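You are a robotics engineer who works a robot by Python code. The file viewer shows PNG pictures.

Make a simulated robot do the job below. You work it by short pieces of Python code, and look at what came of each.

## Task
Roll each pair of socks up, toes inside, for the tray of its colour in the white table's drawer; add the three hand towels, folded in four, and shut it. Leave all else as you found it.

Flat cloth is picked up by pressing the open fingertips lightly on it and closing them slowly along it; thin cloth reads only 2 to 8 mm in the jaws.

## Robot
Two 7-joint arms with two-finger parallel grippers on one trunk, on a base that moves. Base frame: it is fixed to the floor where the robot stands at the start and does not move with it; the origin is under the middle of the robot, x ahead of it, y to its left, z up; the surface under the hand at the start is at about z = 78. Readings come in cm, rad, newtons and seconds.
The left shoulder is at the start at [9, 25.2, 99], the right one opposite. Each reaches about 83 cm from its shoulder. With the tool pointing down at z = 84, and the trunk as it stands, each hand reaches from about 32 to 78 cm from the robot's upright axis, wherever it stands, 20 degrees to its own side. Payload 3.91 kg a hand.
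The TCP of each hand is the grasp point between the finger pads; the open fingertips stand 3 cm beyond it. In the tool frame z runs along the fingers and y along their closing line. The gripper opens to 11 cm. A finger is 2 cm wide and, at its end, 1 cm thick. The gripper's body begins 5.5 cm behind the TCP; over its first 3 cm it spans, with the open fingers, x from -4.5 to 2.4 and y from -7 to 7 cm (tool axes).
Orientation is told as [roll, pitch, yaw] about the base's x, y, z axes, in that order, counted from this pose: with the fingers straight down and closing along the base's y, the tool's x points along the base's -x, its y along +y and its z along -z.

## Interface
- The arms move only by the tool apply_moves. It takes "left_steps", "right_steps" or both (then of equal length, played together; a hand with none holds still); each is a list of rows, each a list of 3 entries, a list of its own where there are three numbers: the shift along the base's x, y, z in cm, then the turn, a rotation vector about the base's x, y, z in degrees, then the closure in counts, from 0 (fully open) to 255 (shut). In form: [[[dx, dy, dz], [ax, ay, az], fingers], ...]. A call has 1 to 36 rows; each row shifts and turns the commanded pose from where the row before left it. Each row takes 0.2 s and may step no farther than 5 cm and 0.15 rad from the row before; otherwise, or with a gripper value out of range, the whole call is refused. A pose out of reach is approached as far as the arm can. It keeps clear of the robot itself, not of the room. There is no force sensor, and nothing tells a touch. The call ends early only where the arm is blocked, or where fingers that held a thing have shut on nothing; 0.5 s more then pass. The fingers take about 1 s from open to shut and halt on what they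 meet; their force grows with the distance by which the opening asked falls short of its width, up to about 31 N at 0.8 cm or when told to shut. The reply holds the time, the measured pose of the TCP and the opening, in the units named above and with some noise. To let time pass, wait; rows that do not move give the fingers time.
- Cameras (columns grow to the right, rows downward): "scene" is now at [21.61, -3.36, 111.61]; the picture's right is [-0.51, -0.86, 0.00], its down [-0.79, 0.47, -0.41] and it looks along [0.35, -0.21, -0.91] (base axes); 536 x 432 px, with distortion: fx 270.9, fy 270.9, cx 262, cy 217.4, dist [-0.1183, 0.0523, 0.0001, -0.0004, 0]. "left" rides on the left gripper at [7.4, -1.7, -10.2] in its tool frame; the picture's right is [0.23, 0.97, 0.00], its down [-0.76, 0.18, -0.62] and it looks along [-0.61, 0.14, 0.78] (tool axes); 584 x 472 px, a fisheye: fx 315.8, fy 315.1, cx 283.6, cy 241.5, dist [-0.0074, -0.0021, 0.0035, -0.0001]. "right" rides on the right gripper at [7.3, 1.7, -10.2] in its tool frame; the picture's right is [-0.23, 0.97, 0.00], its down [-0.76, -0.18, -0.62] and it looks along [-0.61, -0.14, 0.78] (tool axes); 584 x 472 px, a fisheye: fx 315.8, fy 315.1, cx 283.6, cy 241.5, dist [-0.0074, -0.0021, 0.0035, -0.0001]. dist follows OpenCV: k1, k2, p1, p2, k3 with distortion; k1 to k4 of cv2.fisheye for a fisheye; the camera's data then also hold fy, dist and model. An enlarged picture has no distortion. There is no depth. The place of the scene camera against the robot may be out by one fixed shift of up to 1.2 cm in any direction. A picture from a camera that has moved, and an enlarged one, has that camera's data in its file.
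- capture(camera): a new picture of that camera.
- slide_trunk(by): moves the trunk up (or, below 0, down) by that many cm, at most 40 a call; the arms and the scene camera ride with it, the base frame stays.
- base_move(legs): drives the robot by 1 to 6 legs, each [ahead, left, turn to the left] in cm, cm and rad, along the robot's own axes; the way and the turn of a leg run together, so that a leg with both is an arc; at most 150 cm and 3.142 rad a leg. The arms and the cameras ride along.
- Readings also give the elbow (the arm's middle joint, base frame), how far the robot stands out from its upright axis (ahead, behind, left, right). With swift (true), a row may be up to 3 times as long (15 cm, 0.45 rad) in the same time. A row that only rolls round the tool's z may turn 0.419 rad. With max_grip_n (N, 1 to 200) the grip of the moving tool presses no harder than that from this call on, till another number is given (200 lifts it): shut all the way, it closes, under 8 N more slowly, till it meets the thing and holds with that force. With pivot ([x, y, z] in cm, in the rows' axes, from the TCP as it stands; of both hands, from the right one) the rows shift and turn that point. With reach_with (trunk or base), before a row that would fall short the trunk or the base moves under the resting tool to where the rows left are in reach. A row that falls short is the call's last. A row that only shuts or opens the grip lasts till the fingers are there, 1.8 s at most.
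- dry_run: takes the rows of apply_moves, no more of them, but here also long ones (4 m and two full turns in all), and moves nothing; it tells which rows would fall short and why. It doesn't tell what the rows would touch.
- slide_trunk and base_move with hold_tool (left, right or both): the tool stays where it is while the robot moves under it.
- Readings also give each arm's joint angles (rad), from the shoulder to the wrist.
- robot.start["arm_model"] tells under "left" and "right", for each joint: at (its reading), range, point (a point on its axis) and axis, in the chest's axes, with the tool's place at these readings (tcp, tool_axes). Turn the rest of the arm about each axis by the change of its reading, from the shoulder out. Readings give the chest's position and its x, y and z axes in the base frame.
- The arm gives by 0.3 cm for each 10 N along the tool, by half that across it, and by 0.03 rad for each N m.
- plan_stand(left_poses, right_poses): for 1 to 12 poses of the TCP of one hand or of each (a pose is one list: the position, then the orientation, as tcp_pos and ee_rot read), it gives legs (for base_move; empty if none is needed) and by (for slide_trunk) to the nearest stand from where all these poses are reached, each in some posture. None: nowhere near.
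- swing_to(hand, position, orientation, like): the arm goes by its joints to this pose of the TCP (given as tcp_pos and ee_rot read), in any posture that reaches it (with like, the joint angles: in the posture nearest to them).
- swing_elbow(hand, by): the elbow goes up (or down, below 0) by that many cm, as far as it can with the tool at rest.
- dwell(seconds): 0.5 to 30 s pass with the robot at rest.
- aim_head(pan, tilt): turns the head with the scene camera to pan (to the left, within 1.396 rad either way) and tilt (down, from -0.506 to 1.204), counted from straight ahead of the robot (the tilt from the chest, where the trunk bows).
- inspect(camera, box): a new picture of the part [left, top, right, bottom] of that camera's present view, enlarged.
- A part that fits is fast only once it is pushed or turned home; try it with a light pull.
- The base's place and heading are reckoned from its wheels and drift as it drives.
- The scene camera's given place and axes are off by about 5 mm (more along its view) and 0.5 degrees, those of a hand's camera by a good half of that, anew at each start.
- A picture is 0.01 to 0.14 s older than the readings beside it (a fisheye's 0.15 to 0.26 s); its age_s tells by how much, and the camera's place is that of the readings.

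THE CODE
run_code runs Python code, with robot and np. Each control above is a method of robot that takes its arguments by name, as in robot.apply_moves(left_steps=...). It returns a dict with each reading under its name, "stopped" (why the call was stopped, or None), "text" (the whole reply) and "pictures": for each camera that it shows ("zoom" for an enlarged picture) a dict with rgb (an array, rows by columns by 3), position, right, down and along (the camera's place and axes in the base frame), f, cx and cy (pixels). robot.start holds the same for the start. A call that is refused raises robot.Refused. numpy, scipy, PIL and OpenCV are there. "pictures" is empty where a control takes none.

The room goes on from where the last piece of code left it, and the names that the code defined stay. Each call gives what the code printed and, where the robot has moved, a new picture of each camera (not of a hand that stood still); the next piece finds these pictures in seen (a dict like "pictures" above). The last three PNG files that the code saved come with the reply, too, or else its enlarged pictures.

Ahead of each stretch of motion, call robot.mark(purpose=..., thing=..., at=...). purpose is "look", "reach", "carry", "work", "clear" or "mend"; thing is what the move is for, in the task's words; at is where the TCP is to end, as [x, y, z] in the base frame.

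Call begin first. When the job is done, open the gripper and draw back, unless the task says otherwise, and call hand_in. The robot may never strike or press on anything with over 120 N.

Request:
begin()

```text
The code runs in /workdir/runs/start0.
t: 0.0
left_tcp_pos: [42.93, 3.7, 89.99]
left_ee_rot: [-0.009, 0.002, -0.002]
left_gripper_width: 11.0
left_joint angles: [2.26, 0.347, -1.323, 1.934, -1.422, 1.791, -1.532]
left_elbow: [41.18, 33.79, 101.61]
right_tcp_pos: [35.66, -24.81, 89.09]
right_ee_rot: [-0.004, 0.0, -0.009]
right_gripper_width: 11.0
right_joint angles: [0.255, 2.32, 0.569, 2.423, -1.037, 1.117, -2.051]
right_elbow: [20.12, -48.51, 120.2]
trunk travel left (down, up): [-24.9, 26.5]
robot x, y, heading: [-0.04, -0.07, 0.001]
stands out: [49.0, 32.0, 40.0, 56.0]
chest position: [7.37, 0.0, 100.19]
chest axes: [[0.8063, 0.0, -0.5915], [0.0, 1.0, 0.0], [0.5915, 0.0, 0.8063]]
head pan, tilt: [-0.536, 1.152]
at 0 s; pictures: scene, right, left
```

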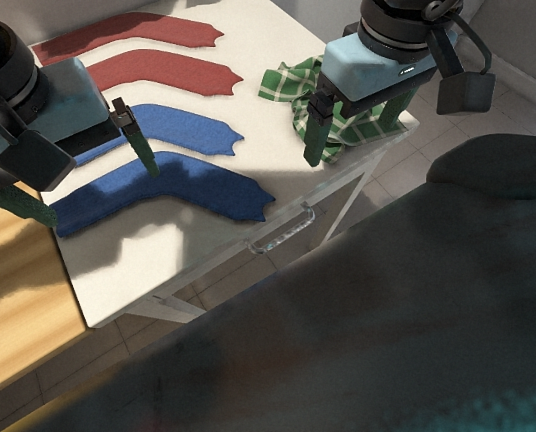

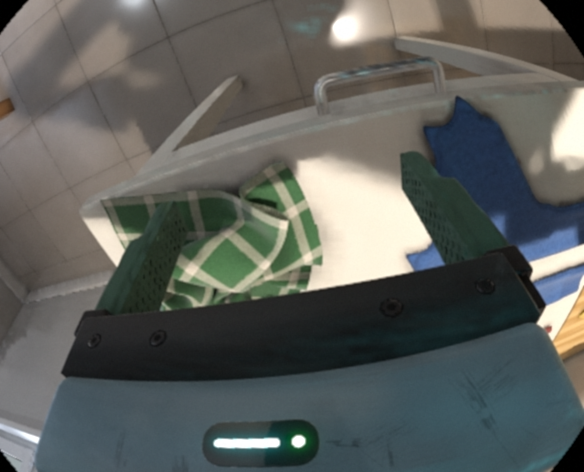

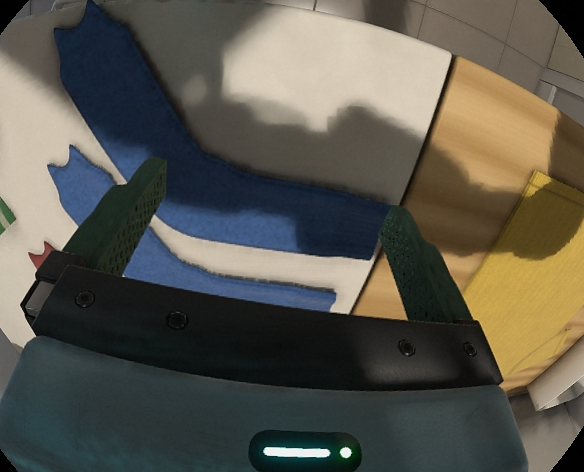

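```python
import json, os
print(robot.start.keys())
for k,v in robot.start.items():
    if k not in ('pictures','text'):
        print(k, v)
for k,p in robot.start['pictures'].items():
    print(k,{a:b for a,b in p.items() if a!='rgb'})
print([m for m in dir(robot) if not m.startswith('_')])
print(os.getcwd(), os.listdir('.'))
```

```text
dict_keys(['stopped', 'text', 't', 'left_tcp_pos', 'left_ee_rot', 'left_gripper_width', 'left_joint angles', 'left_elbow', 'right_tcp_pos', 'right_ee_rot', 'right_gripper_width', 'right_joint angles', 'right_elbow', 'trunk travel left (down, up)', 'robot x, y, heading', 'stands out', 'chest position', 'chest axes', 'head pan, tilt', 'pictures', 'arm_model'])
stopped None
t 0.0
left_tcp_pos [42.93, 3.7, 89.99]
left_ee_rot [-0.009, 0.002, -0.002]
left_gripper_width 11.0
left_joint angles [2.26, 0.347, -1.323, 1.934, -1.422, 1.791, -1.532]
left_elbow [41.18, 33.79, 101.61]
right_tcp_pos [35.66, -24.81, 89.09]
right_ee_rot [-0.004, 0.0, -0.009]
right_gripper_width 11.0
right_joint angles [0.255, 2.32, 0.569, 2.423, -1.037, 1.117, -2.051]
right_elbow [20.12, -48.51, 120.2]
trunk travel left (down, up) [-24.9, 26.5]
robot x, y, heading [-0.04, -0.07, 0.001]
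stands out [49.0, 32.0, 40.0, 56.0]
chest position [7.37, 0.0, 100.19]
chest axes [[0.8063, 0.0, -0.5915], [0.0, 1.0, 0.0], [0.5915, 0.0, 0.8063]]
head pan, tilt [-0.536, 1.152]
arm_model {'left': {'at': [2.26055, 0.34715, -1.32331, 1.93348, -1.42209, 1.79071, -1.53292], 'range': [[-1.15192, 2.96706], [-0.40143, 2.56563], [-2.56563, 2.56563], [0.03491, 2.51327], [-2.86234, 2.86234], [-2.00713, 2.00713], [-3.00197, 3.00197]], 'point': [[2.0, 18.2, 0.0], [2.0, 25.2, 0.0], [9.24, 28.6, 5.97], [26.44, 33.79, 21.11], [26.95, 24.21, 24.79], [23.5, 3.88, 28.15], [26.75, 3.83, 23.71]], 'axis': [[0.0, -1.0, 0.0], [-0.6364, 0.0, 0.7714], [-0.7253, -0.3403, -0.5984], [0.6813, -0.2304, -0.6948], [0.1652, 0.9731, -0.1607], [0.8062, -0.0394, 0.5904], [-0.5905, 0.0093, 0.807]], 'slides': [False, False, False, False, False, False, False], 'tcp': [34.72, 3.7, 12.82], 'tool_axes': [[-0.807, 0.0014, -0.5905], [0.0067, 1.0, -0.0067], [0.5905, -0.0093, -0.807]]}, 'right': {'at': [0.25412, 2.31954, 0.56863, 2.42322, -1.0369, 1.11771, -2.05041], 'range': [[-1.15192, 2.96706], [-0.40143, 2.56563], [-2.56563, 2.56563], [0.03491, 2.51327], [-2.86234, 2.86234], [-2.00713, 2.00713], [-3.00197, 3.00197]], 'point': [[2.0, -18.2, 0.0], [2.0, -25.2, 0.0], [0.29, -32.51, 6.58], [-1.55, -48.48, 23.71], [5.64, -41.31, 25.31], [18.18, -24.75, 23.11], [21.43, -24.76, 18.68]], 'axis': [[0.0, -1.0, 0.0], [-0.9679, 0.0, -0.2514], [-0.1711, -0.7326, 0.6588], [-0.6764, 0.5736, 0.4621], [0.6003, 0.7928, -0.1053], [-0.7116, 0.4694, -0.5229], [0.591, -0.0026, -0.8067]], 'slides': [False, False, False, False, False, False, False], 'tcp': [29.41, -24.8, 7.79], 'tool_axes': [[-0.8066, 0.009, -0.591], [0.0088, 1.0, 0.0032], [0.591, -0.0026, -0.8067]]}}
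scene {'position': array([ 21.61,  -3.36, 111.61]), 'right': array([-0.5107, -0.8597,  0.    ]), 'down': array([-0.7852,  0.4664, -0.4074]), 'along': array([ 0.3503, -0.2081, -0.9132]), 'f': 270.9, 'cx': 262.0, 'cy': 217.4, 'fy': 270.9, 'dist': array([-1.183e-01,  5.230e-02,  1.000e-04, -4.000e-04,  0.000e+00]), 'model': 'radial', 'age_s': 0.044}
right {'position': array([ 28.47, -22.95,  99.3 ]), 'right': array([ 0.2357,  0.9719, -0.0011]), 'down': array([ 0.7611, -0.1839,  0.622 ]), 'along': array([ 0.6043, -0.1475, -0.783 ]), 'f': 315.8, 'cx': 283.6, 'cy': 241.5, 'fy': 315.1, 'dist': array([-0.0074, -0.0021,  0.0035, -0.0001]), 'model': 'fisheye', 'age_s': 0.183}
left {'position': array([ 35.55,   2.14, 100.21]), 'right': array([-0.2262,  0.974 , -0.0065]), 'down': array([0.7633, 0.1814, 0.62  ]), 'along': array([ 0.605 ,  0.1352, -0.7846]), 'f': 315.8, 'cx': 283.6, 'cy': 241.5, 'fy': 315.1, 'dist': array([-0.0074, -0.0021,  0.0035, -0.0001]), 'model': 'fisheye', 'age_s': 0.197}
['Refused', 'start']
/workdir/runs/start0 ['now.json', '.link', '.new', '.mark', '.shown', 'printed.txt', 'pics']
at 0 s; pictures: none, as the robot has not moved
```

```python
import cv2
from PIL import Image
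def save(p,name):
    Image.fromarray(np.asarray(p['rgb']).astype(np.uint8)).save(name)
robot.mark(purpose="look", thing="tables", at=[42.9,3.7,90])
r=robot.aim_head(pan=0.0,tilt=0.5)
print(r['text'])
print(r['pictures'].keys())
c=robot.capture(camera='scene')
S0=c['pictures']['scene']
save(S0,'s0.png')
print({a:b for a,b in S0.items() if a!='rgb'})
```

```text
t: 1.4
left_tcp_pos: [42.93, 3.71, 89.99]
left_ee_rot: [-0.009, 0.002, -0.002]
left_gripper_width: 11.0
left_joint angles: [2.26, 0.347, -1.323, 1.934, -1.422, 1.791, -1.532]
left_elbow: [41.18, 33.79, 101.61]
right_tcp_pos: [35.66, -24.81, 89.09]
right_ee_rot: [-0.004, 0.0, -0.009]
right_gripper_width: 11.0
right_joint angles: [0.255, 2.32, 0.569, 2.423, -1.037, 1.117, -2.051]
right_elbow: [20.12, -48.51, 120.2]
trunk travel left (down, up): [-24.9, 26.5]
robot x, y, heading: [-0.04, -0.07, 0.001]
stands out: [49.0, 32.0, 40.0, 56.0]
chest position: [7.37, 0.0, 100.19]
chest axes: [[0.8063, 0.0, -0.5915], [0.0, 1.0, 0.0], [0.5915, 0.0, 0.8063]]
head pan, tilt: [0.0, 0.499]
dict_keys([])
{'position': array([ 2.6410e+01, -1.0000e-02,  1.1736e+02]), 'right': array([-8.e-04, -1.e+00,  0.e+00]), 'down': array([-4.792e-01,  4.000e-04, -8.777e-01]), 'along': array([ 8.777e-01, -7.000e-04, -4.792e-01]), 'f': 270.9, 'cx': 262.0, 'cy': 217.4, 'fy': 270.9, 'dist': array([-1.183e-01,  5.230e-02,  1.000e-04, -4.000e-04,  0.000e+00]), 'model': 'radial', 'age_s': 0.044}
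at 1 s; pictures: scene, s0.png
```

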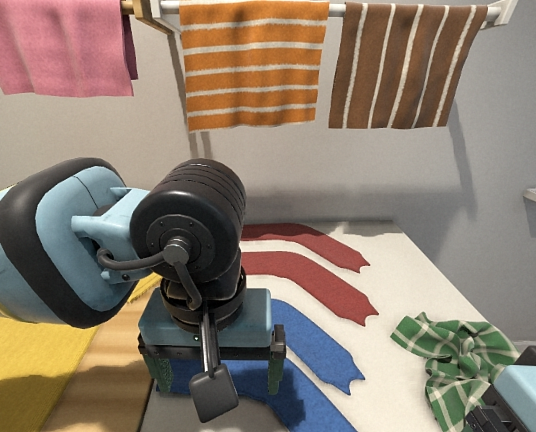

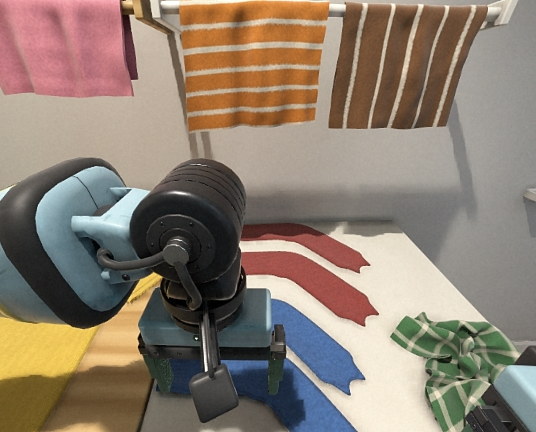

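```python
robot.mark(purpose="look", thing="hand towels", at=[42.9,3.7,90])
r=robot.aim_head(pan=0.8,tilt=0.35)
S1=robot.capture(camera='scene')['pictures']['scene']; save(S1,'s1.png')
r=robot.aim_head(pan=-0.7,tilt=0.35)
S2=robot.capture(camera='scene')['pictures']['scene']; save(S2,'s2.png')
```

```text
at 5 s; pictures: scene, s1.png, s2.png
```

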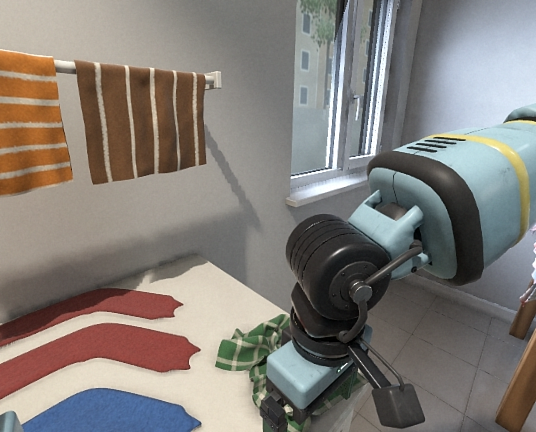

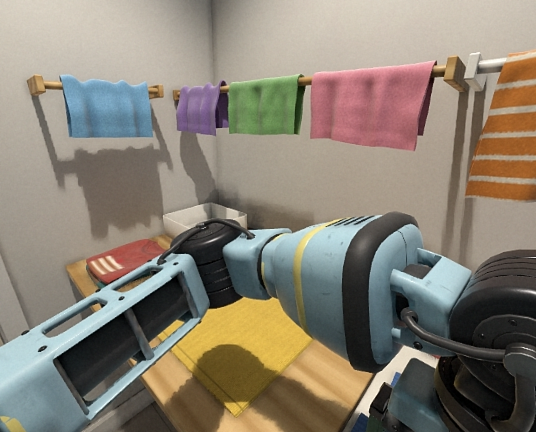

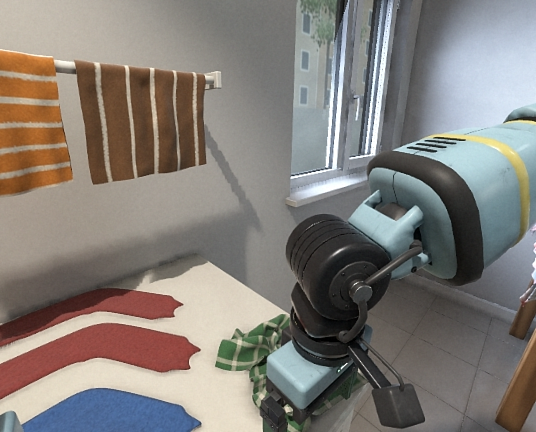

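```python
def ray(p,u,v):
    uv=np.array([[[u,v]]],float)
    K=np.array([[p['f'],0,p['cx']],[0,p.get('fy',p['f']),p['cy']],[0,0,1]],float)
    m=p.get('model',None)
    if m=='fisheye':
        xy=cv2.fisheye.undistortPoints(uv,K,np.array(p['dist'],float).reshape(4,1))[0,0]
    elif m=='radial':
        xy=cv2.undistortPointsIter(uv,K,np.array(p['dist'],float),None,None,(cv2.TERM_CRITERIA_COUNT|cv2.TERM_CRITERIA_EPS,50,1e-9))[0,0]
    else:
        xy=np.array([(u-p['cx'])/p['f'],(v-p['cy'])/p.get('fy',p['f'])])
    d=xy[0]*np.array(p['right'])+xy[1]*np.array(p['down'])+np.array(p['along'])
    return np.array(p['position'],float), d/np.linalg.norm(d)
def onz(p,u,v,z):
    o,d=ray(p,u,v); return o+d*(z-o[2])/d[2]
def onx(p,u,v,x):
    o,d=ray(p,u,v); return o+d*(x-o[0])/d[0]
def proj(p,P):
    P=np.atleast_2d(np.array(P,float))-np.array(p['position'])
    X=P@np.array(p['right']);Y=P@np.array(p['down']);Z=P@np.array(p['along'])
    m=p.get('model',None)
    if m=='fisheye':
        r=np.hypot(X,Y)+1e-9; th=np.arctan2(r,Z); k=p['dist']
        td=th*(1+k[0]*th**2+k[1]*th**4+k[2]*th**6+k[3]*th**8)
        x=X/r*td;y=Y/r*td
        bad=th>1.5
    else:
        Zs=np.maximum(Z,1e-3)
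        x=X/Zs;y=Y/Zs; bad=(Z<1e-3)
        if m=='radial':
            k=p['dist']; r2=x*x+y*y; s=1+k[0]*r2+k[1]*r2**2+k[4]*r2**3
            bad=bad|(r2>3)
            x,y=x*s+2*k[2]*x*y+k[3]*(r2+2*x*x), y*s+k[2]*(r2+2*y*y)+2*k[3]*x*y
    uv=np.stack([p['cx']+p['f']*x,p['cy']+p.get('fy',p['f'])*y],1)
    uv[bad]=-1e4
    return uv
def tri(*obs):
    A=np.zeros((3,3));b=np.zeros(3);R=[]
    for p,u,v in obs:
        o,d=ray(p,u,v);M=np.eye(3)-np.outer(d,d);A+=M;b+=M@o;R.append((o,d))
    X=np.linalg.solve(A,b)
    return X,[round(float(np.linalg.norm(np.cross(X-o,d))),2) for o,d in R]
def topview(p,z,xr,yr,s=12,name=None,grid=5):
    xs=np.arange(xr[1],xr[0],-1/s); ys=np.arange(yr[1],yr[0],-1/s)
    XX,YY=np.meshgrid(xs,ys,indexing='ij')
    uv=proj(p,np.stack([XX.ravel(),YY.ravel(),np.full(XX.size,z)],1))
    im=cv2.remap(np.asarray(p['rgb']).astype(np.uint8),uv[:,0].reshape(XX.shape).astype(np.float32),uv[:,1].reshape(XX.shape).astype(np.float32),cv2.INTER_CUBIC)
    im=np.ascontiguousarray(im)
    if grid:
        ov=im.copy()
        for x in np.arange(np.ceil(xr[0]/grid)*grid,xr[1],grid):
            r=int(round((xr[1]-x)*s)); cv2.line(ov,(0,r),(im.shape[1],r),(0,255,255),1)
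        for y in np.arange(np.ceil(yr[0]/grid)*grid,yr[1],grid):
            c=int(round((yr[1]-y)*s)); cv2.line(ov,(c,0),(c,im.shape[0]),(0,255,255),1)
        im=cv2.addWeighted(ov,0.35,im,0.65,0)
        for x in np.arange(np.ceil(xr[0]/grid)*grid,xr[1],grid):
            r=int(round((xr[1]-x)*s)); cv2.putText(im,'%d'%x,(2,r-2),0,0.4,(255,0,255),1)
        for y in np.arange(np.ceil(yr[0]/grid)*grid,yr[1],grid):
            c=int(round((yr[1]-y)*s)); cv2.putText(im,'%d'%y,(c+2,12),0,0.4,(255,0,255),1)
    if name: Image.fromarray(im).save(name)
    return im
P0=robot.start['pictures']
z=robot.inspect(camera='scene',box=[0,20,260,230])['pictures']['zoom']; Z2=z; save(z,'z1.png')
print({a:(b if a!='rgb' else b.shape) for a,b in z.items()})
topview(P0['scene'],78,(20,90),(-45,25),12,'t0.png');
Image.fromarray(np.asarray(S1['rgb'])).resize((1072,864),Image.BICUBIC).save('s1b.png')
```

```text
{'position': array([ 24.19,  -6.93, 118.93]), 'right': array([-0.6441, -0.765 ,  0.    ]), 'down': array([-0.2637,  0.2221, -0.9387]), 'along': array([ 0.7181, -0.6046, -0.3448]), 'f': 521.8, 'cx': 539.8, 'cy': 406.8, 'age_s': 0.015, 'rgb': (434, 536, 3)}
at 5 s; pictures: z1.png, t0.png, s1b.png
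```

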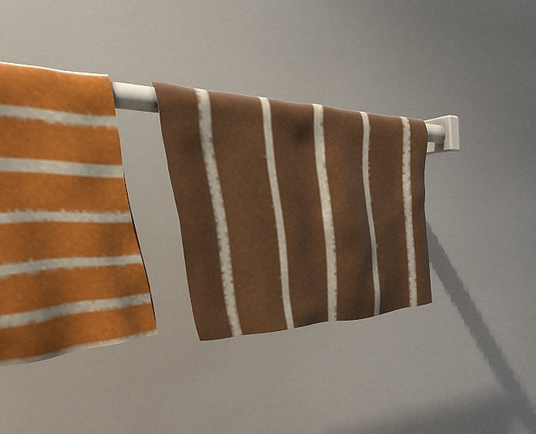

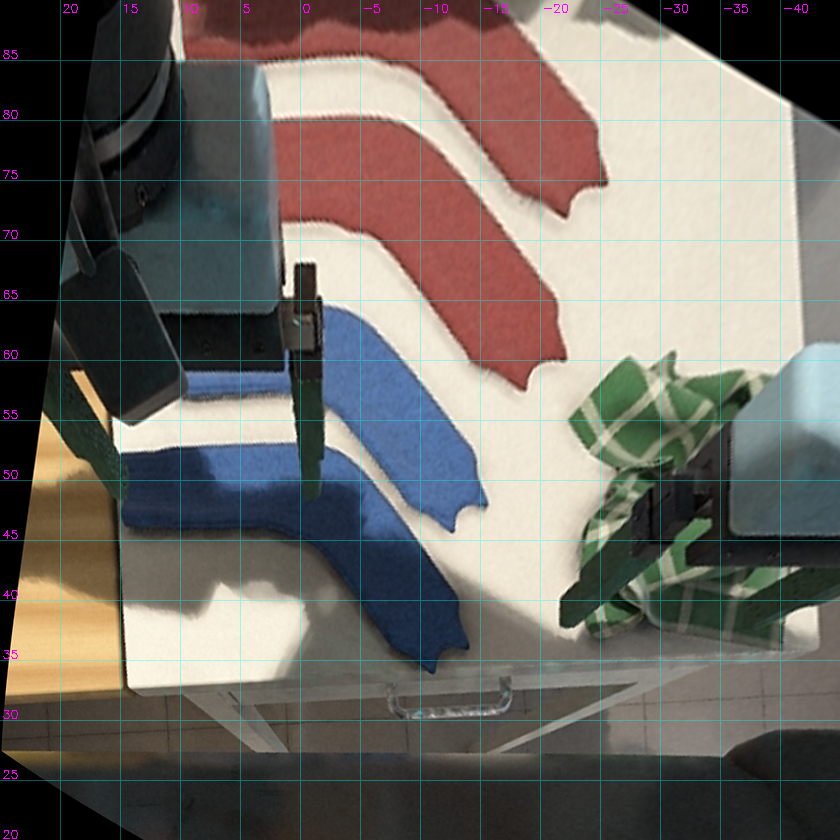

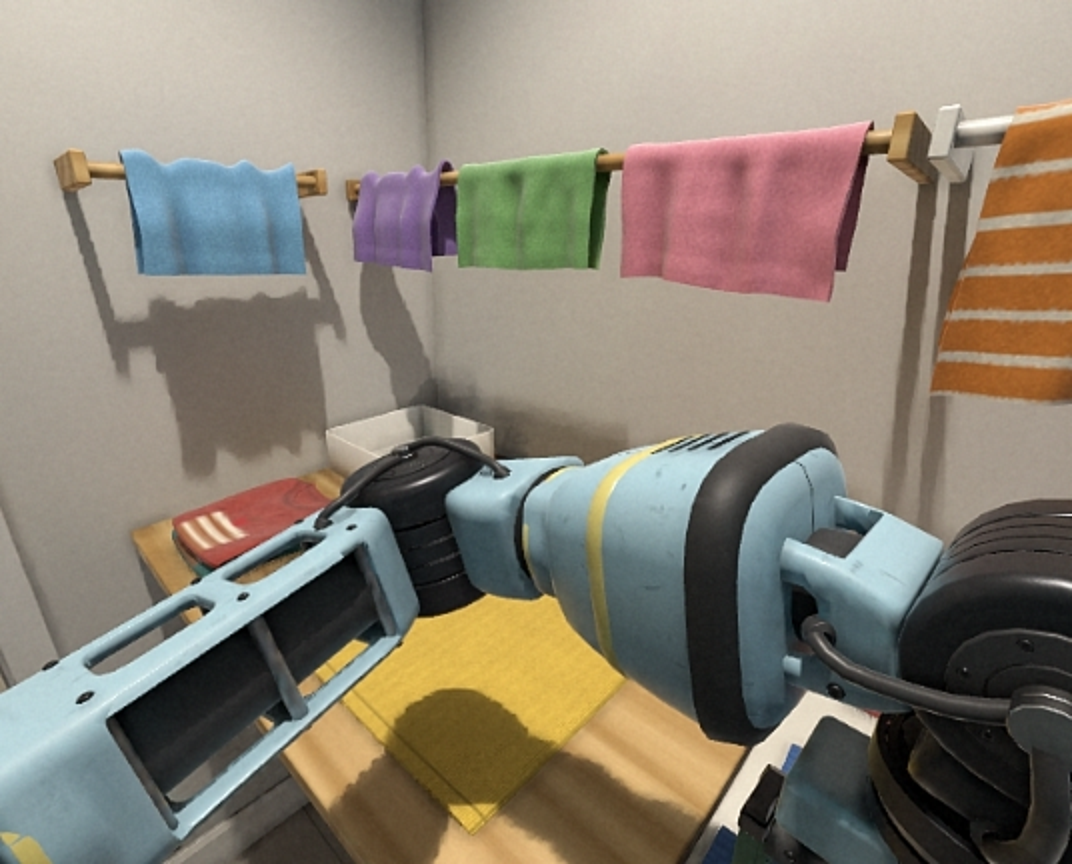

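```python
sc,L,R=P0['scene'],P0['left'],P0['right']
print('toeA',tri((sc,266,221),(R,458,96),(L,92,0)))
print('toeB',tri((sc,275,199),(R,425,127),(L,55,30)))
print('toe2A',tri((sc,235,155),(L,71,146)))
print('toe2B',tri((sc,244,138),(R,407,255),(L,48,166)))
print('corner',tri((sc,419,123),(R,81,209)))
print('corner fl',tri((sc,89,327),(L,452,53)))
print('cuff',tri((sc,58,238),(L,391,206)))
print('handle L',tri((sc,253,250),(R,438,62)))
print('handle R',tri((sc,313,215),(R,318,84)))
# towels
print('brown bl',tri((S0,329,127),(S2,92,184)))
print('brown br',tri((S0,446,126),(S2,206,164)))
print('orange br',tri((S0,315,122),(S2,73,180)))
print('orange bl',tri((S0,188,132),(S1,466,196)))
print('table far right',onz(S0,395,220,78), onz(S2,203,255,78))
topview(S0,78,(40,110),(-50,25),12,'t1.png');
topview(S2,78,(40,110),(-50,25),12,'t2.png');
```

```text
toeA (array([ 34.21974982, -11.6114638 ,  78.4217466 ]), [0.72, 0.37, 0.44])
toeB (array([ 36.29802995, -14.48871492,  78.76364199]), [0.83, 0.32, 0.57])
toe2A (array([ 45.35361151, -12.74870653,  79.33835871]), [0.63, 0.63])
toe2B (array([ 48.10785594, -16.07945271,  78.73304984]), [0.91, 0.38, 0.54])
corner (array([ 39.2192976 , -51.20273372,  71.05631997]), [0.26, 0.26])
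corner fl (array([32.92923441, 14.45672764, 77.24511766]), [0.21, 0.21])
cuff (array([48.44321058, 16.14951671, 74.84835736]), [0.38, 0.38])
handle L (array([33.56102232, -8.79073253, 69.26626659]), [0.04, 0.04])
handle R (array([ 34.13231004, -21.07377432,  68.57249161]), [0.18, 0.18])
brown bl (array([ 81.53572897, -13.40842722, 107.8963623 ]), [0.09, 0.09])
brown br (array([ 82.36011909, -38.40473745, 108.64399762]), [0.13, 0.13])
orange br (array([ 81.44548398, -10.48167467, 108.98365838]), [0.23, 0.23])
orange bl (array([ 77.45305987,  13.74373981, 107.52252515]), [0.09, 0.09])
table far right [ 96.81233707 -40.7921192   78.        ] [ 94.90810725 -41.80777419  78.        ]
at 5 s; pictures: t1.png, t2.png
```

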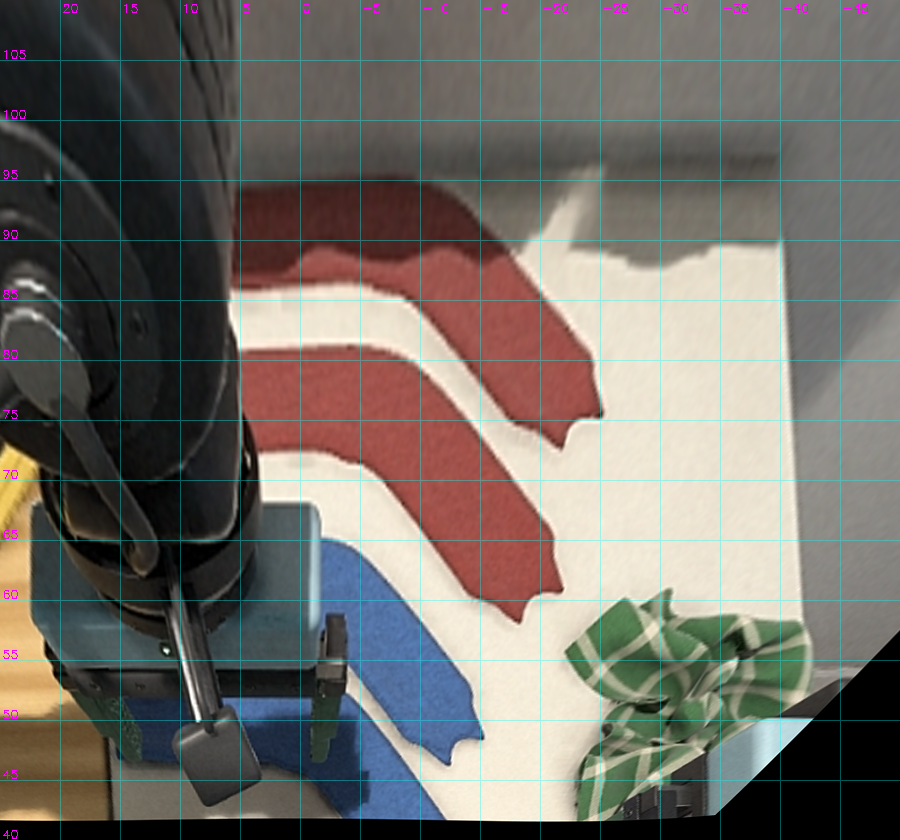

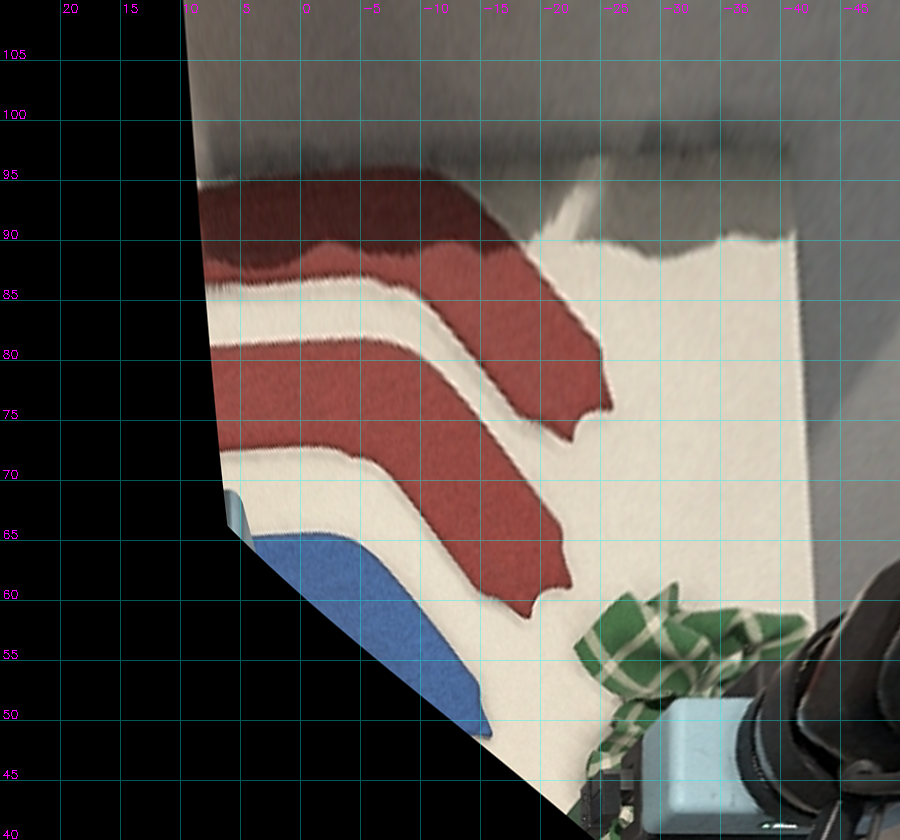

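```python
a=robot.inspect(camera='left',box=[290,170,430,330])['pictures']['zoom']; save(a,'z1.png')
b=robot.inspect(camera='right',box=[390,50,584,280])['pictures']['zoom']; save(b,'z2.png')
c=robot.inspect(camera='right',box=[70,130,340,330])['pictures']['zoom']; save(c,'z3.png')
```

```text
at 5 s; pictures: z1.png, z2.png, z3.png
```

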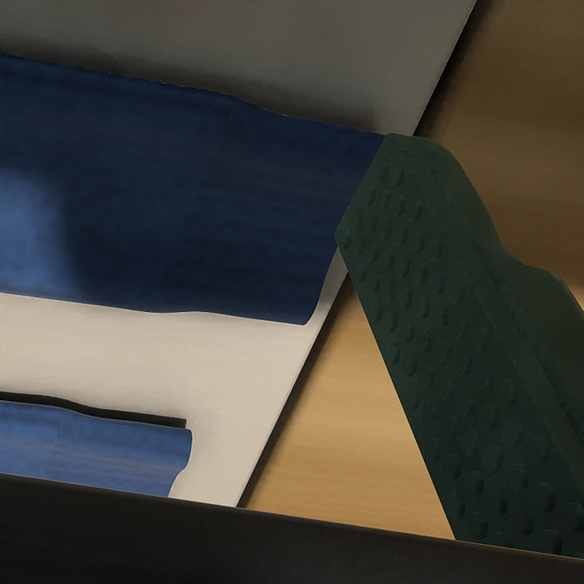

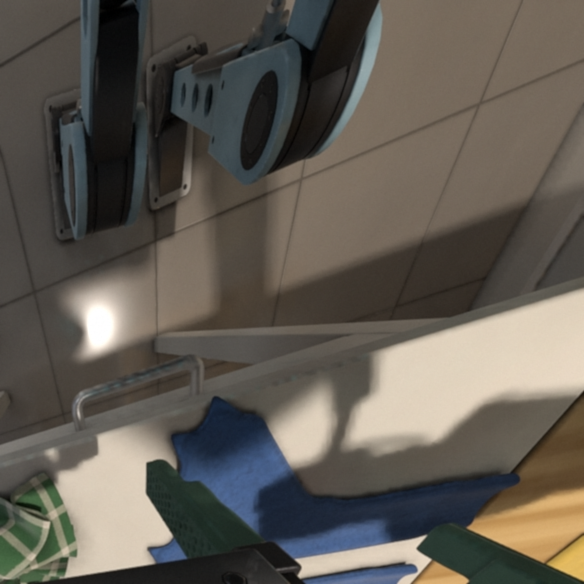

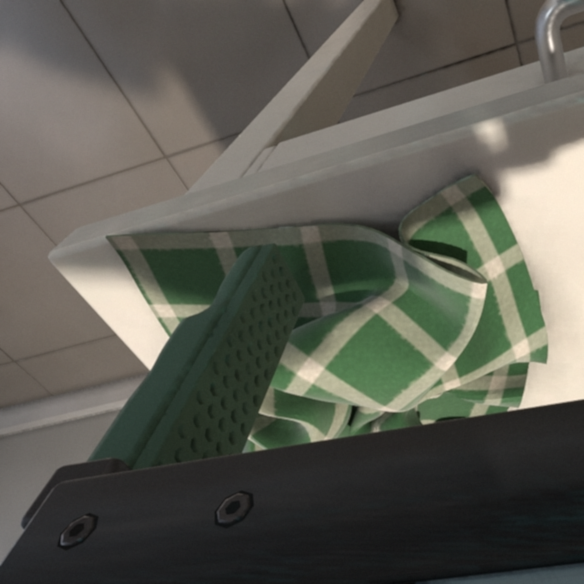

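```python
from scipy.spatial.transform import Rotation as Rot, Slerp
from scipy.optimize import least_squares
np.set_printoptions(precision=2,suppress=True,linewidth=160)
R0=np.diag([-1.,1,-1])
def rpy2R(e): return Rot.from_euler('xyz',e).as_matrix()@R0
def R2rpy(R): return Rot.from_matrix(R@R0).as_euler('xyz')
def rv(ax,deg):
    ax=np.array(ax,float); return Rot.from_rotvec(ax/np.linalg.norm(ax)*np.radians(deg)).as_matrix()
def ori(yaw=0,tx=0,ty=0):
    # tx: turn about the yawed x axis (+: fingers point to yawed +y), ty: + fingers point to yawed +x
    return rv([0,0,1],yaw)@rv([1,0,0],tx)@rv([0,1,0],-ty)@R0
AM=robot.start['arm_model']
ST={k:v for k,v in robot.start.items() if k not in('pictures','text','arm_model')}
def fk(h,q,st=None,full=False):
    st=st or ST; m=AM[h]; R=np.eye(3); t=np.zeros(3); pts=[]
    for i in range(7):
        a=np.array(m['axis'][i]);p=np.array(m['point'][i]);pts.append(R@p+t)
        Ri=Rot.from_rotvec(a/np.linalg.norm(a)*(q[i]-m['at'][i])).as_matrix()
        t=R@(p-Ri@p)+t; R=R@Ri
    C=np.array(st['chest axes']).T; c=np.array(st['chest position'])
    P=C@(R@np.array(m['tcp'])+t)+c; RR=C@R@np.array(m['tool_axes']).T
    if full: return P,RR,[C@x+c for x in pts]
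    return P,RR
def ik(h,P,R,q0,st=None,w=0.02):
    lo,hi=np.array(AM[h]['range']).T
    def f(q):
        p,r=fk(h,q,st)
        return np.r_[p-P,20*Rot.from_matrix(r@R.T).as_rotvec(),w*(q-q0)]
    s=least_squares(f,np.clip(q0,lo+.031,hi-.031),bounds=(lo+.03,hi-.03))
    return s.x,np.linalg.norm(s.fun[:6])
for h in('left','right'):
    P,R=fk(h,ST[h+'_joint angles']);print(P,R2rpy(R))
print('feet',onz(b,65,235,1),onz(b,150,205,1),onz(b,190,195,1),onz(b,190,40,1), 'leg foot', onz(b,160,345,0))
for x in (70,80,90):
    print(x,robot.plan_stand(right_poses=[[x,-20,81,0,0,0]])['text'])
print(robot.dry_run(left_steps=[[[47,4,-9],[0,0,0],0]])['text'])
print(robot.dry_run(left_steps=[[[44,4,-9],[0,-35,0],0]])['text'])
d=robot.inspect(camera='left',box=[0,0,584,472])['pictures']['zoom']; save(d,'z1.png')
d2=robot.inspect(camera='right',box=[0,0,584,472])['pictures']['zoom']; save(d2,'z2.png')
```

```text
[42.93  3.7  89.98] [-0.01  0.   -0.  ]
[ 35.72 -24.78  89.11] [-0.   -0.   -0.01]
feet [  9.46 -13.44   1.  ] [9.66 7.59 1.  ] [10.38 16.89  1.  ] [-9.08 14.84  1.  ] leg foot [38.42 11.36  0.  ]
70 legs: [[0.0, 0.0, 0.524]]
by: 0.0
80 legs: [[7.5, -7.5, 0.0], [0.0, 0.0, 0.524]]
by: -10.0
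90 legs: [[15.0, -15.0, 0.0], [0.0, 0.0, 1.047]]
by: 0.0
left hand would fall short: row 1 (row 1: the arm is stretched; short by 20.2 cm and 0.0 rad; no clear posture reaches the last pose from here; it does with the base 30.0 cm ahead and 0.0 to the left; with reach_with the robot looks for a place from which the rows are in reach)
left hand would fall short: row 1 (row 1: the arm is stretched; short by 7.1 cm and 0.105 rad; no clear posture reaches the last pose from here; it does with the base 10.0 cm ahead and 0.0 to the left; with reach_with the robot looks for a place from which the rows are in reach)
at 5 s; pictures: scene, z1.png, z2.png
```

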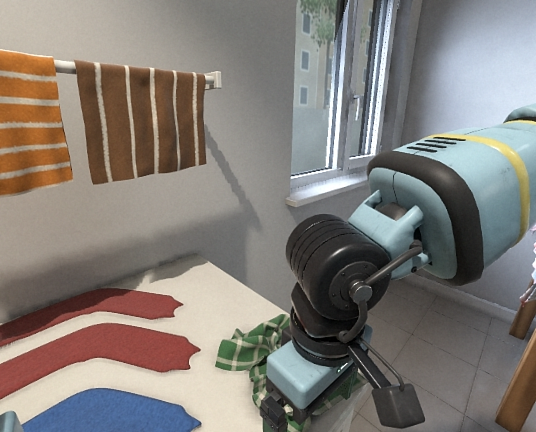

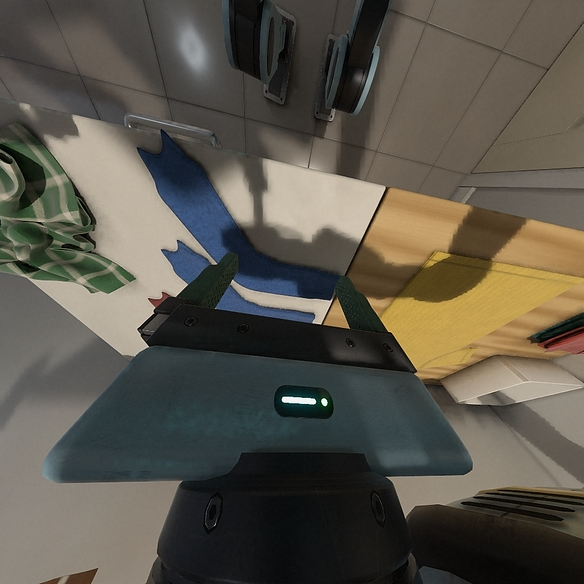

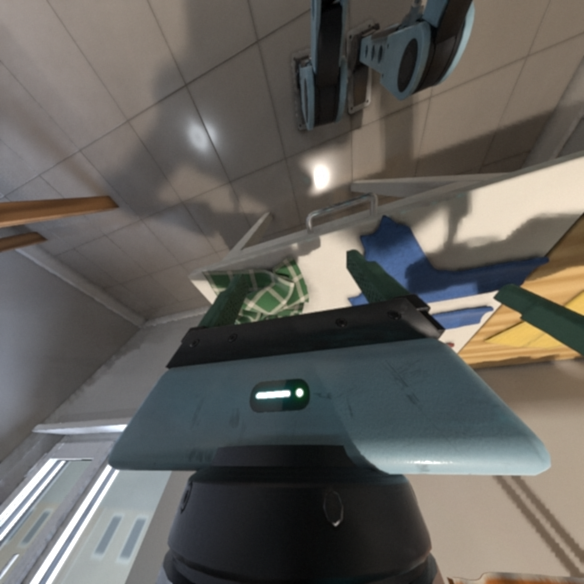

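```python
from scipy.interpolate import PchipInterpolator
from scipy.spatial.transform import RotationSpline
print('knees',tri((d,243,72),(d2,312,128)),tri((d,347,113),(d2,402,98)))
CMD={h:dict(P=np.array(ST[h+'_tcp_pos'],float),R=rpy2R(ST[h+'_ee_rot']),w=11.0) for h in('left','right')}
def cnt(w): return int(np.clip(round(255*(1-w/11.0)),0,255))
def upd(r):
    for k,v in r.items():
        if k in ST: ST[k]=v
def sync(h=None):
    for hh in ([h] if h else ['left','right']):
        CMD[hh]['P']=np.array(ST[hh+'_tcp_pos'],float);CMD[hh]['R']=rpy2R(ST[hh+'_ee_rot'])
def samples(h,wps,smooth=True,start=None):
    """wps: list of (pos, R, width, nrows); None keeps the former value"""
    c=start or CMD[h]; T=[0];P=[c['P']];Rs=[c['R']];W=[c['w']]
    for p,R,w,n in wps:
        T.append(T[-1]+n);P.append(P[-1] if p is None else np.array(p,float));Rs.append(Rs[-1] if R is None else R);W.append(W[-1] if w is None else w)
    t=np.arange(1,T[-1]+1)
    P=np.array(P)
    if smooth and len(T)>2: Ps=PchipInterpolator(T,P)(t)
    else: Ps=np.stack([np.interp(t,T,P[:,i]) for i in range(3)],1)
    RR=Slerp(T,Rot.from_matrix(np.array(Rs)))(t).as_matrix()
    Ws=np.interp(t,T,W)
    return list(zip(Ps,RR,Ws))
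def torows(h,sm,start=None):
    c=start or CMD[h]; p0,r0=c['P'],c['R']; rows=[]
    for p,r,w in sm:
        rows.append([[float(x) for x in p-p0],[float(x) for x in np.degrees(Rot.from_matrix(r@r0.T).as_rotvec())],cnt(w)]);p0,r0=p,r
    return rows
def show(r=None):
    for h in('left','right'):
        P=np.array(ST[h+'_tcp_pos']);R=rpy2R(ST[h+'_ee_rot'])
        print(h,P,'err',P-CMD[h]['P'],'rot err',np.degrees(Rot.from_matrix(R@CMD[h]['R'].T).as_rotvec()),'w',ST[h+'_gripper_width'],'q',np.array(ST[h+'_joint angles']),'elb',ST[h+'_elbow'])
    print('t',ST['t'],'base',ST['robot x, y, heading'],'chest',ST['chest position'])
def play(sl=None,sr=None,dry=False,quiet=False,**kw):
    n=max(len(sl or []),len(sr or []));S={}
    for h,s in(('left',sl),('right',sr)):
        if s: S[h]=list(s)+[s[-1]]*(n-len(s))
    if dry:
        k=int(np.ceil(n/36)); idx=list(range(k-1,n,k))
        if idx[-1]!=n-1: idx[-1]=n-1
        a={h+'_steps':torows(h,[s[i] for i in idx]) for h,s in S.items()}
        for h,s in S.items():
            rows=torows(h,s);print(h,'rows',n,'max step',round(max(np.linalg.norm(x[0]) for x in rows),2),'max deg',round(max(np.linalg.norm(x[1]) for x in rows),2))
        r=robot.dry_run(**a);print(r['text']);return r
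    for i in range(0,n,36):
        a={h+'_steps':torows(h,s[i:i+36]) for h,s in S.items()}
        r=robot.apply_moves(**a,**kw);upd(r)
        for h,s in S.items():
            p,R,w=s[i:i+36][-1];CMD[h]=dict(P=np.array(p),R=R,w=w)
        if r['stopped']:
            print('STOPPED',r['stopped']);print(r['text']);show();sync();raise RuntimeError('stopped')
        if 'short' in r['text']: print(r['text'])
    if not quiet: show()
    return r
def go(left=None,right=None,smooth=True,**kw):
    return play(samples('left',left,smooth) if left else None,samples('right',right,smooth) if right else None,**kw)
def cap(c): return robot.capture(camera=c)['pictures'][c]
def zoom(c,box,name=None):
    p=robot.inspect(camera=c,box=[int(x) for x in box])['pictures']['zoom']
    if name: save(p,name)
    return p
go(right=[([38.8,-9.5,88],ori(-48),4.5,6),([49,-12,84],ori(-48),4.5,3),([49,-12,82],ori(-48,45),4.5,4),([52,-9,84],ori(-48,-48),4.5,4),([60,-3,82],ori(-22,48),4.5,4),([60,3,83],ori(0,-48),4.5,4),([60,3,83],ori(0,48),4.5,4),([60,10,83],ori(0,-48),4.5,4)],left=[([50,30,92],ori(0),4.5,6)],dry=True)
go(left=[([49.3,10.5,88],ori(0),4.5,6),([49.3,10.5,81],ori(0),4.5,3),([66,9,90],ori(0),4.5,5),([60,9,81],ori(0),4.5,5)],right=[([38.8,-9.5,88],ori(-48),4.5,6),([38.8,-9.5,81],ori(-48),4.5,3),([55,-11,90],ori(-48),4.5,5),([50,-11,81],ori(-48),4.5,5)],dry=True)
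```

```text
knees (array([ 17.77, -14.63,  41.37]), [0.24, 0.24]) (array([15.67, 14.23, 31.49]), [1.13, 1.13])
left rows 33 max step 4.55 max deg 0.09
right rows 33 max step 5.13 max deg 24.65
right hand would fall short: row 6, 7, 15, 16, 17, 18, 19, 20, 21, 22, 23, 24, 25, 26, 27, 28, 29, 30, 31, 32, 33 (row 6: joint 2 at its end (1 is at the shoulder); short by 1.1 cm and 0.14 rad; no clear posture reaches the last pose from here; it does with the base 0.0 cm ahead and 20.0 to the left; with reach_with the robot looks for a place from which the rows are in reach)
left rows 19 max step 5.63 max deg 0.09
right rows 19 max step 5.5 max deg 7.91
right hand would fall short: row 6, 7, 8, 9, 10, 11, 12, 13, 14, 15, 16, 17, 18, 19 (row 6: joint 2 at its end (1 is at the shoulder); short by 0.7 cm and 0.122 rad; another posture of the arm reaches the last pose; with reach_with the robot looks for a place from which the rows are in reach)
at 5 s; pictures: scene
```

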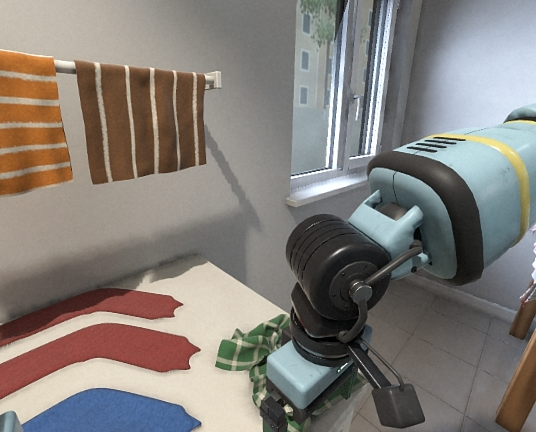

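```python
def rodr(a,t):
    K=np.array([[0,-a[2],a[1]],[a[2],0,-a[0]],[-a[1],a[0],0]]);return np.eye(3)+np.sin(t)*K+(1-np.cos(t))*K@K
AX={h:np.array([np.array(a)/np.linalg.norm(a) for a in AM[h]['axis']]) for h in AM}
PT={h:np.array(AM[h]['point']) for h in AM}
RNG=np.array(AM['left']['range'])
def fkj(h,q,st=None):
    st=st or ST;m=AM[h];R=np.array(st['chest axes']).T;t=np.array(st['chest position'],float);ps=np.zeros((7,3));ax=np.zeros((7,3))
    for i in range(7):
        p=PT[h][i];ps[i]=R@p+t;ax[i]=R@AX[h][i]
        Ri=rodr(AX[h][i],q[i]-m['at'][i]);t=R@(p-Ri@p)+t;R=R@Ri
    P=R@np.array(m['tcp'])+t;RR=R@np.array(m['tool_axes']).T
    J=np.vstack([np.cross(ax,P-ps).T,20*ax.T])
    return P,RR,ps,J
def ik2(h,P,R,q0,st=None,ez=None,it=60):
    q=np.array(q0,float)
    for k in range(it):
        p,r,ps,J=fkj(h,q,st)
        e=np.r_[P-p,20*Rot.from_matrix(R@r.T).as_rotvec()]
        if ez is not None:
            Je=np.zeros(7);Je[:3]=np.cross(J[3:,:3].T/20,ps[3]-ps[:3])[:,2];J=np.vstack([J,Je]);e=np.r_[e,ez-ps[3][2]]
        if np.linalg.norm(e)<0.02:break
        dq=J.T@np.linalg.solve(J@J.T+0.5*np.eye(len(e)),e);dq*=min(1,0.4/np.abs(dq).max())
        q=np.clip(q+dq,RNG[:,0]+.02,RNG[:,1]-.02)
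    return q,np.linalg.norm(e)
def marg(q): return np.minimum(q-RNG[:,0],RNG[:,1]-q)
def sols(h,P,R,ez,st=None,n=14,seed=0):
    rg=np.random.default_rng(seed);out=[]
    for i in range(n):
        q0=np.array([rg.uniform(1,2.8),rg.uniform(0,1.2),rg.uniform(-2,2),rg.uniform(.6,2),rg.uniform(-2.5,2.5),rg.uniform(-1.8,1.8),rg.uniform(-2.5,2.5)])
        q,e=ik2(h,np.array(P,float),R,q0,st,ez,40)
        if e<0.1 and not any(np.abs(q-o).max()<0.1 for o in out): out.append(q)
    return out
def stat(x=0,y=0,hd=0,base=None):
    b=base or robot.start
    Rz=rv([0,0,1],hd)
    return {'chest position':Rz@np.array(b['chest position'])+[x,y,0],'chest axes':(Rz@np.array(b['chest axes']).T).T}
for h in('right','left'):
  for P,yaw,tx in [([49,-12,81],-48,45),([52,-9,83],-48,-48),([60,0,81],0,45),([60,8,83],0,-48)]:
    for flip in(0,1):
        R=ori(yaw,tx)@(rv([0,0,1],180) if flip else np.eye(3))
        for ez in(95,108):
            for q in sols(h,P,R,ez,n=8):
                if fkj(h,q)[2][3][1]*(1 if h=='left' else -1)>10: print(h,P,yaw,tx,'flip',flip,'ez',ez,q,'m',marg(q).min().round(2),fkj(h,q)[2][3].round(0))
```

```text
right [49, -12, 81] -48 45 flip 0 ez 95 [ 2.01  0.95 -1.52  2.34 -2.27  0.97 -0.75] m 0.18 [ 30. -51.  95.]
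right [49, -12, 81] -48 45 flip 0 ez 108 [-0.49  2.33  0.89  2.34  0.71 -0.64  2.84] m 0.17 [ 32. -48. 108.]
right [49, -12, 81] -48 45 flip 0 ez 108 [ 2.65  0.81 -2.25  2.34 -2.43  0.64 -0.31] m 0.18 [ 32. -48. 108.]
right [49, -12, 81] -48 45 flip 1 ez 95 [ 2.01  0.95 -1.53  2.34 -2.27  0.97  2.39] m 0.18 [ 30. -51.  95.]
right [49, -12, 81] -48 45 flip 1 ez 108 [ 2.65  0.81 -2.25  2.34  0.71 -0.64 -0.31] m 0.18 [ 32. -48. 108.]
right [49, -12, 81] -48 45 flip 1 ez 108 [-0.49  2.33  0.89  2.34 -2.43  0.64  2.84] m 0.17 [ 32. -48. 108.]
right [52, -9, 83] -48 -48 flip 0 ez 108 [ 2.56 -0.2  -2.53  0.97  2.55 -1.92  1.55] m 0.03 [ 40. -17. 108.]
right [52, -9, 83] -48 -48 flip 1 ez 108 [ 2.56 -0.2  -2.53  0.97 -0.59  1.92  1.55] m 0.04 [ 40. -17. 108.]
right [60, 0, 81] 0 45 flip 0 ez 95 [ 2.07  0.45 -1.5   1.42  1.97 -0.95  0.79] m 0.85 [ 40. -37.  95.]
right [60, 0, 81] 0 45 flip 0 ez 95 [ 2.07  0.45 -1.5   1.42 -1.17  0.95 -2.35] m 0.65 [ 40. -37.  95.]
right [60, 0, 81] 0 45 flip 0 ez 108 [ 2.54  0.3  -2.28  1.42 -0.2   0.62 -2.9 ] m 0.1 [ 40. -33. 108.]
right [60, 0, 81] 0 45 flip 1 ez 95 [ 2.07  0.45 -1.5   1.42 -1.17  0.95  0.79] m 0.85 [ 40. -37.  95.]
right [60, 0, 81] 0 45 flip 1 ez 108 [ 2.54  0.3  -2.28  1.42 -0.2   0.62  0.24] m 0.29 [ 40. -33. 108.]
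left [52, -9, 83] -48 -48 flip 0 ez 108 [ 2.56 -0.16 -2.48  1.    0.22  1.32  2.71] m 0.09 [ 40.  18. 108.]
left [52, -9, 83] -48 -48 flip 1 ez 95 [ 2.07  0.04 -1.43  1.   -0.92  1.52  0.1 ] m 0.44 [42. 24. 95.]
left [52, -9, 83] -48 -48 flip 1 ez 108 [ 2.56 -0.16 -2.48  1.    0.22  1.32 -0.43] m 0.09 [ 40.  18. 108.]
left [60, 8, 83] 0 -48 flip 0 ez 95 [ 2.05  0.64 -1.43  1.49  2.07 -1.02  0.66] m 0.79 [37. 43. 95.]
left [60, 8, 83] 0 -48 flip 0 ez 95 [ 2.05  0.64 -1.43  1.49 -1.07  1.02 -2.48] m 0.52 [37. 43. 95.]
left [60, 8, 83] 0 -48 flip 1 ez 95 [ 2.05  0.64 -1.43  1.49 -1.07  1.02  0.66] m 0.92 [37. 43. 95.]
left [60, 8, 83] 0 -48 flip 1 ez 108 [ 2.57  0.52 -2.27  1.49 -0.22  0.72  0.14] m 0.3 [ 38.  40. 108.]
at 5 s; pictures: none, as the robot has not moved
```

```python
FL=rv([0,0,1],180)
def orf(yaw=0,tx=0,ty=0): return ori(yaw,tx,ty)@FL
s1=stat(0,-14,0)
for h,P,R in [('right',[38.8,-9.5,90],orf(-48)),('right',[38.8,-9.5,81],orf(-48)),('right',[55,-11,90],orf(-48)),('right',[38.8,-9.5,90],ori(-48)),('right',[55,-11,90],ori(-48)),('left',[49.3,10.5,90],orf(0)),
  ('left',[49,-12,81],orf(-48,45)),('left',[52,-9,83],orf(-48,-48)),('left',[60,0,81],orf(0,45)),('left',[60,8,83],orf(0,-48))]:
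    for ez in (100,108):
        for q in sols(h,P,R,ez,s1,n=10):
            if q[5]>0 and q[1]<1.57: print(h,P,R2rpy(R),'ez',ez,q,'m',marg(q).min().round(2),fkj(h,q,s1)[2][3].round(0))
qa=np.array(ST['right_joint angles'])
for R in (orf(-48),ori(-48)):
  for q in sols('right',[38.8,-9.5,92],R,104,s1,n=10):
    if q[5]>0 and q[1]<1.57:
        print('to',q)
        for t in np.linspace(0,1,9):
            p,r,ps,J=fkj('right',qa+(q-qa)*t,s1);print('  ',p,r[:,2],ps[3])
```

```text
right [38.8, -9.5, 90] [0.  0.  2.3] ez 100 [ 2.21  0.07 -1.27  1.85 -1.48  1.86  2.63] m 0.15 [ 42. -39. 100.]
right [38.8, -9.5, 90] [0.  0.  2.3] ez 108 [ 2.47  0.12 -1.52  1.85 -1.29  1.58  2.58] m 0.42 [ 41. -40. 108.]
right [38.8, -9.5, 81] [0.  0.  2.3] ez 100 [ 2.23  0.12 -1.57  1.9  -1.54  1.57  2.62] m 0.38 [ 42. -40. 100.]
right [38.8, -9.5, 81] [0.  0.  2.3] ez 108 [ 2.5   0.09 -1.8   1.9  -1.35  1.29  2.59] m 0.42 [ 41. -39. 108.]
right [55, -11, 90] [0.  0.  2.3] ez 100 [ 2.21  0.04 -1.25  1.28 -1.66  1.88  2.07] m 0.13 [ 42. -38. 100.]
right [55, -11, 90] [0.  0.  2.3] ez 108 [ 2.49  0.07 -1.67  1.28 -1.28  1.58  2.04] m 0.43 [ 41. -39. 108.]
right [38.8, -9.5, 90] [ 0.    0.   -0.84] ez 100 [ 2.21  0.07 -1.27  1.85 -1.48  1.86 -0.51] m 0.15 [ 42. -39. 100.]
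right [38.8, -9.5, 90] [ 0.    0.   -0.84] ez 108 [ 2.47  0.12 -1.52  1.85 -1.29  1.58 -0.56] m 0.43 [ 41. -40. 108.]
right [55, -11, 90] [ 0.    0.   -0.84] ez 100 [ 2.21  0.04 -1.25  1.28 -1.66  1.88 -1.07] m 0.13 [ 42. -38. 100.]
right [55, -11, 90] [ 0.    0.   -0.84] ez 108 [ 2.49  0.07 -1.67  1.28 -1.28  1.58 -1.1 ] m 0.43 [ 41. -39. 108.]
left [49.3, 10.5, 90] [ 0.    0.   -3.14] ez 100 [ 2.21  0.87 -1.27  1.93 -1.46  1.86  1.07] m 0.15 [ 33.  35. 100.]
left [49.3, 10.5, 90] [ 0.    0.   -3.14] ez 108 [ 2.63  0.88 -1.8   1.93 -1.29  1.58  1.01] m 0.34 [ 31.  35. 108.]
left [49, -12, 81] [-0.79  0.    2.3 ] ez 108 [ 2.52 -0.05 -1.99  1.81 -1.8   1.74  0.98] m 0.27 [ 41.   7. 108.]
left [52, -9, 83] [ 0.84 -0.    2.3 ] ez 100 [ 2.25  0.41 -1.76  1.3  -0.64  1.45 -0.09] m 0.56 [ 41.  22. 100.]
left [52, -9, 83] [ 0.84 -0.    2.3 ] ez 108 [ 2.54  0.28 -2.29  1.3  -0.16  1.32 -0.4 ] m 0.28 [ 40.  18. 108.]
left [60, 0, 81] [-0.79  0.    3.14] ez 108 [ 2.54 -0.08 -2.36  1.16 -1.3   1.69  0.99] m 0.2 [ 41.   7. 108.]
left [60, 8, 83] [0.84 0.   3.14] ez 100 [ 2.27  0.88 -1.78  1.43 -0.69  1.08  0.26] m 0.69 [ 32.  35. 100.]
left [60, 8, 83] [0.84 0.   3.14] ez 108 [ 2.64  0.74 -2.41  1.43 -0.17  0.94 -0.07] m 0.15 [ 33.  32. 108.]
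left [60, 8, 83] [0.84 0.   3.14] ez 108 [ 2.54 -0.35  2.23  1.43  1.65  1.79 -0.94] m 0.06 [ 40.   2. 108.]
to [ 2.33  0.09 -1.33  1.83 -1.38  1.78  2.61]
   [ 35.72 -38.78  89.11] [ 0. -0. -1.] [ 20.13 -62.47 120.24]
   [ 37.96 -44.79  91.32] [ 0.1   0.15 -0.98] [ 13.68 -68.42 114.53]
   [ 39.19 -47.87  90.86] [ 0.16  0.33 -0.93] [ 11.   -71.81 106.01]
   [ 41.05 -46.74  89.08] [ 0.15  0.51 -0.85] [ 12.99 -72.32  97.15]
   [ 43.47 -41.37  88.  ] [ 0.06  0.64 -0.77] [ 19.09 -69.9   90.54]
   [ 45.07 -33.    88.67] [-0.08  0.66 -0.74] [ 27.44 -64.81  88.04]
   [ 44.53 -23.64  90.49] [-0.2   0.55 -0.81] [ 35.5  -57.54  90.21]
   [ 41.9  -15.34  91.92] [-0.19  0.32 -0.93] [ 40.86 -48.81  96.19]
   [38.8 -9.5 92. ] [ 0. -0. -1.] [ 42.02 -39.4  104.  ]
to [ 2.33  0.09 -1.33  1.83 -1.38  1.78 -0.53]
   [ 35.72 -38.78  89.11] [ 0. -0. -1.] [ 20.13 -62.47 120.24]
   [ 37.96 -44.79  91.32] [ 0.1   0.15 -0.98] [ 13.68 -68.42 114.53]
   [ 39.2  -47.87  90.87] [ 0.16  0.33 -0.93] [ 11.   -71.81 106.01]
   [ 41.05 -46.74  89.08] [ 0.15  0.51 -0.85] [ 12.99 -72.32  97.15]
   [ 43.48 -41.38  88.  ] [ 0.06  0.64 -0.77] [ 19.09 -69.91  90.54]
   [ 45.08 -33.01  88.67] [-0.08  0.66 -0.74] [ 27.44 -64.81  88.04]
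   [ 44.53 -23.65  90.49] [-0.2   0.55 -0.81] [ 35.49 -57.54  90.21]
   [ 41.9  -15.35  91.93] [-0.19  0.32 -0.93] [ 40.86 -48.81  96.19]
   [38.8  -9.51 92.01] [-0.  0. -1.] [ 42.02 -39.4  104.  ]
at 5 s; pictures: none, as the robot has not moved
```

```python
print('rack foot',onz(d2,115,203,0))
robot.mark(purpose="reach", thing="blue sock", at=[49.3,10.5,90])
r=robot.base_move(legs=[[0,-14,0]]);upd(r);sync();print(r['stopped'],ST['robot x, y, heading'])
wl=[([46,6,91],ori(90),8,11),([49.3,10.5,90],orf(0),4.5,11)]
r=go(left=wl,dry=True)
```

```text
rack foot [  11.88 -130.85    0.  ]
None [0.01, -13.27, 0.004]
left rows 22 max step 1.94 max deg 8.18
every row is in reach
at 7 s; pictures: scene, right, left
```

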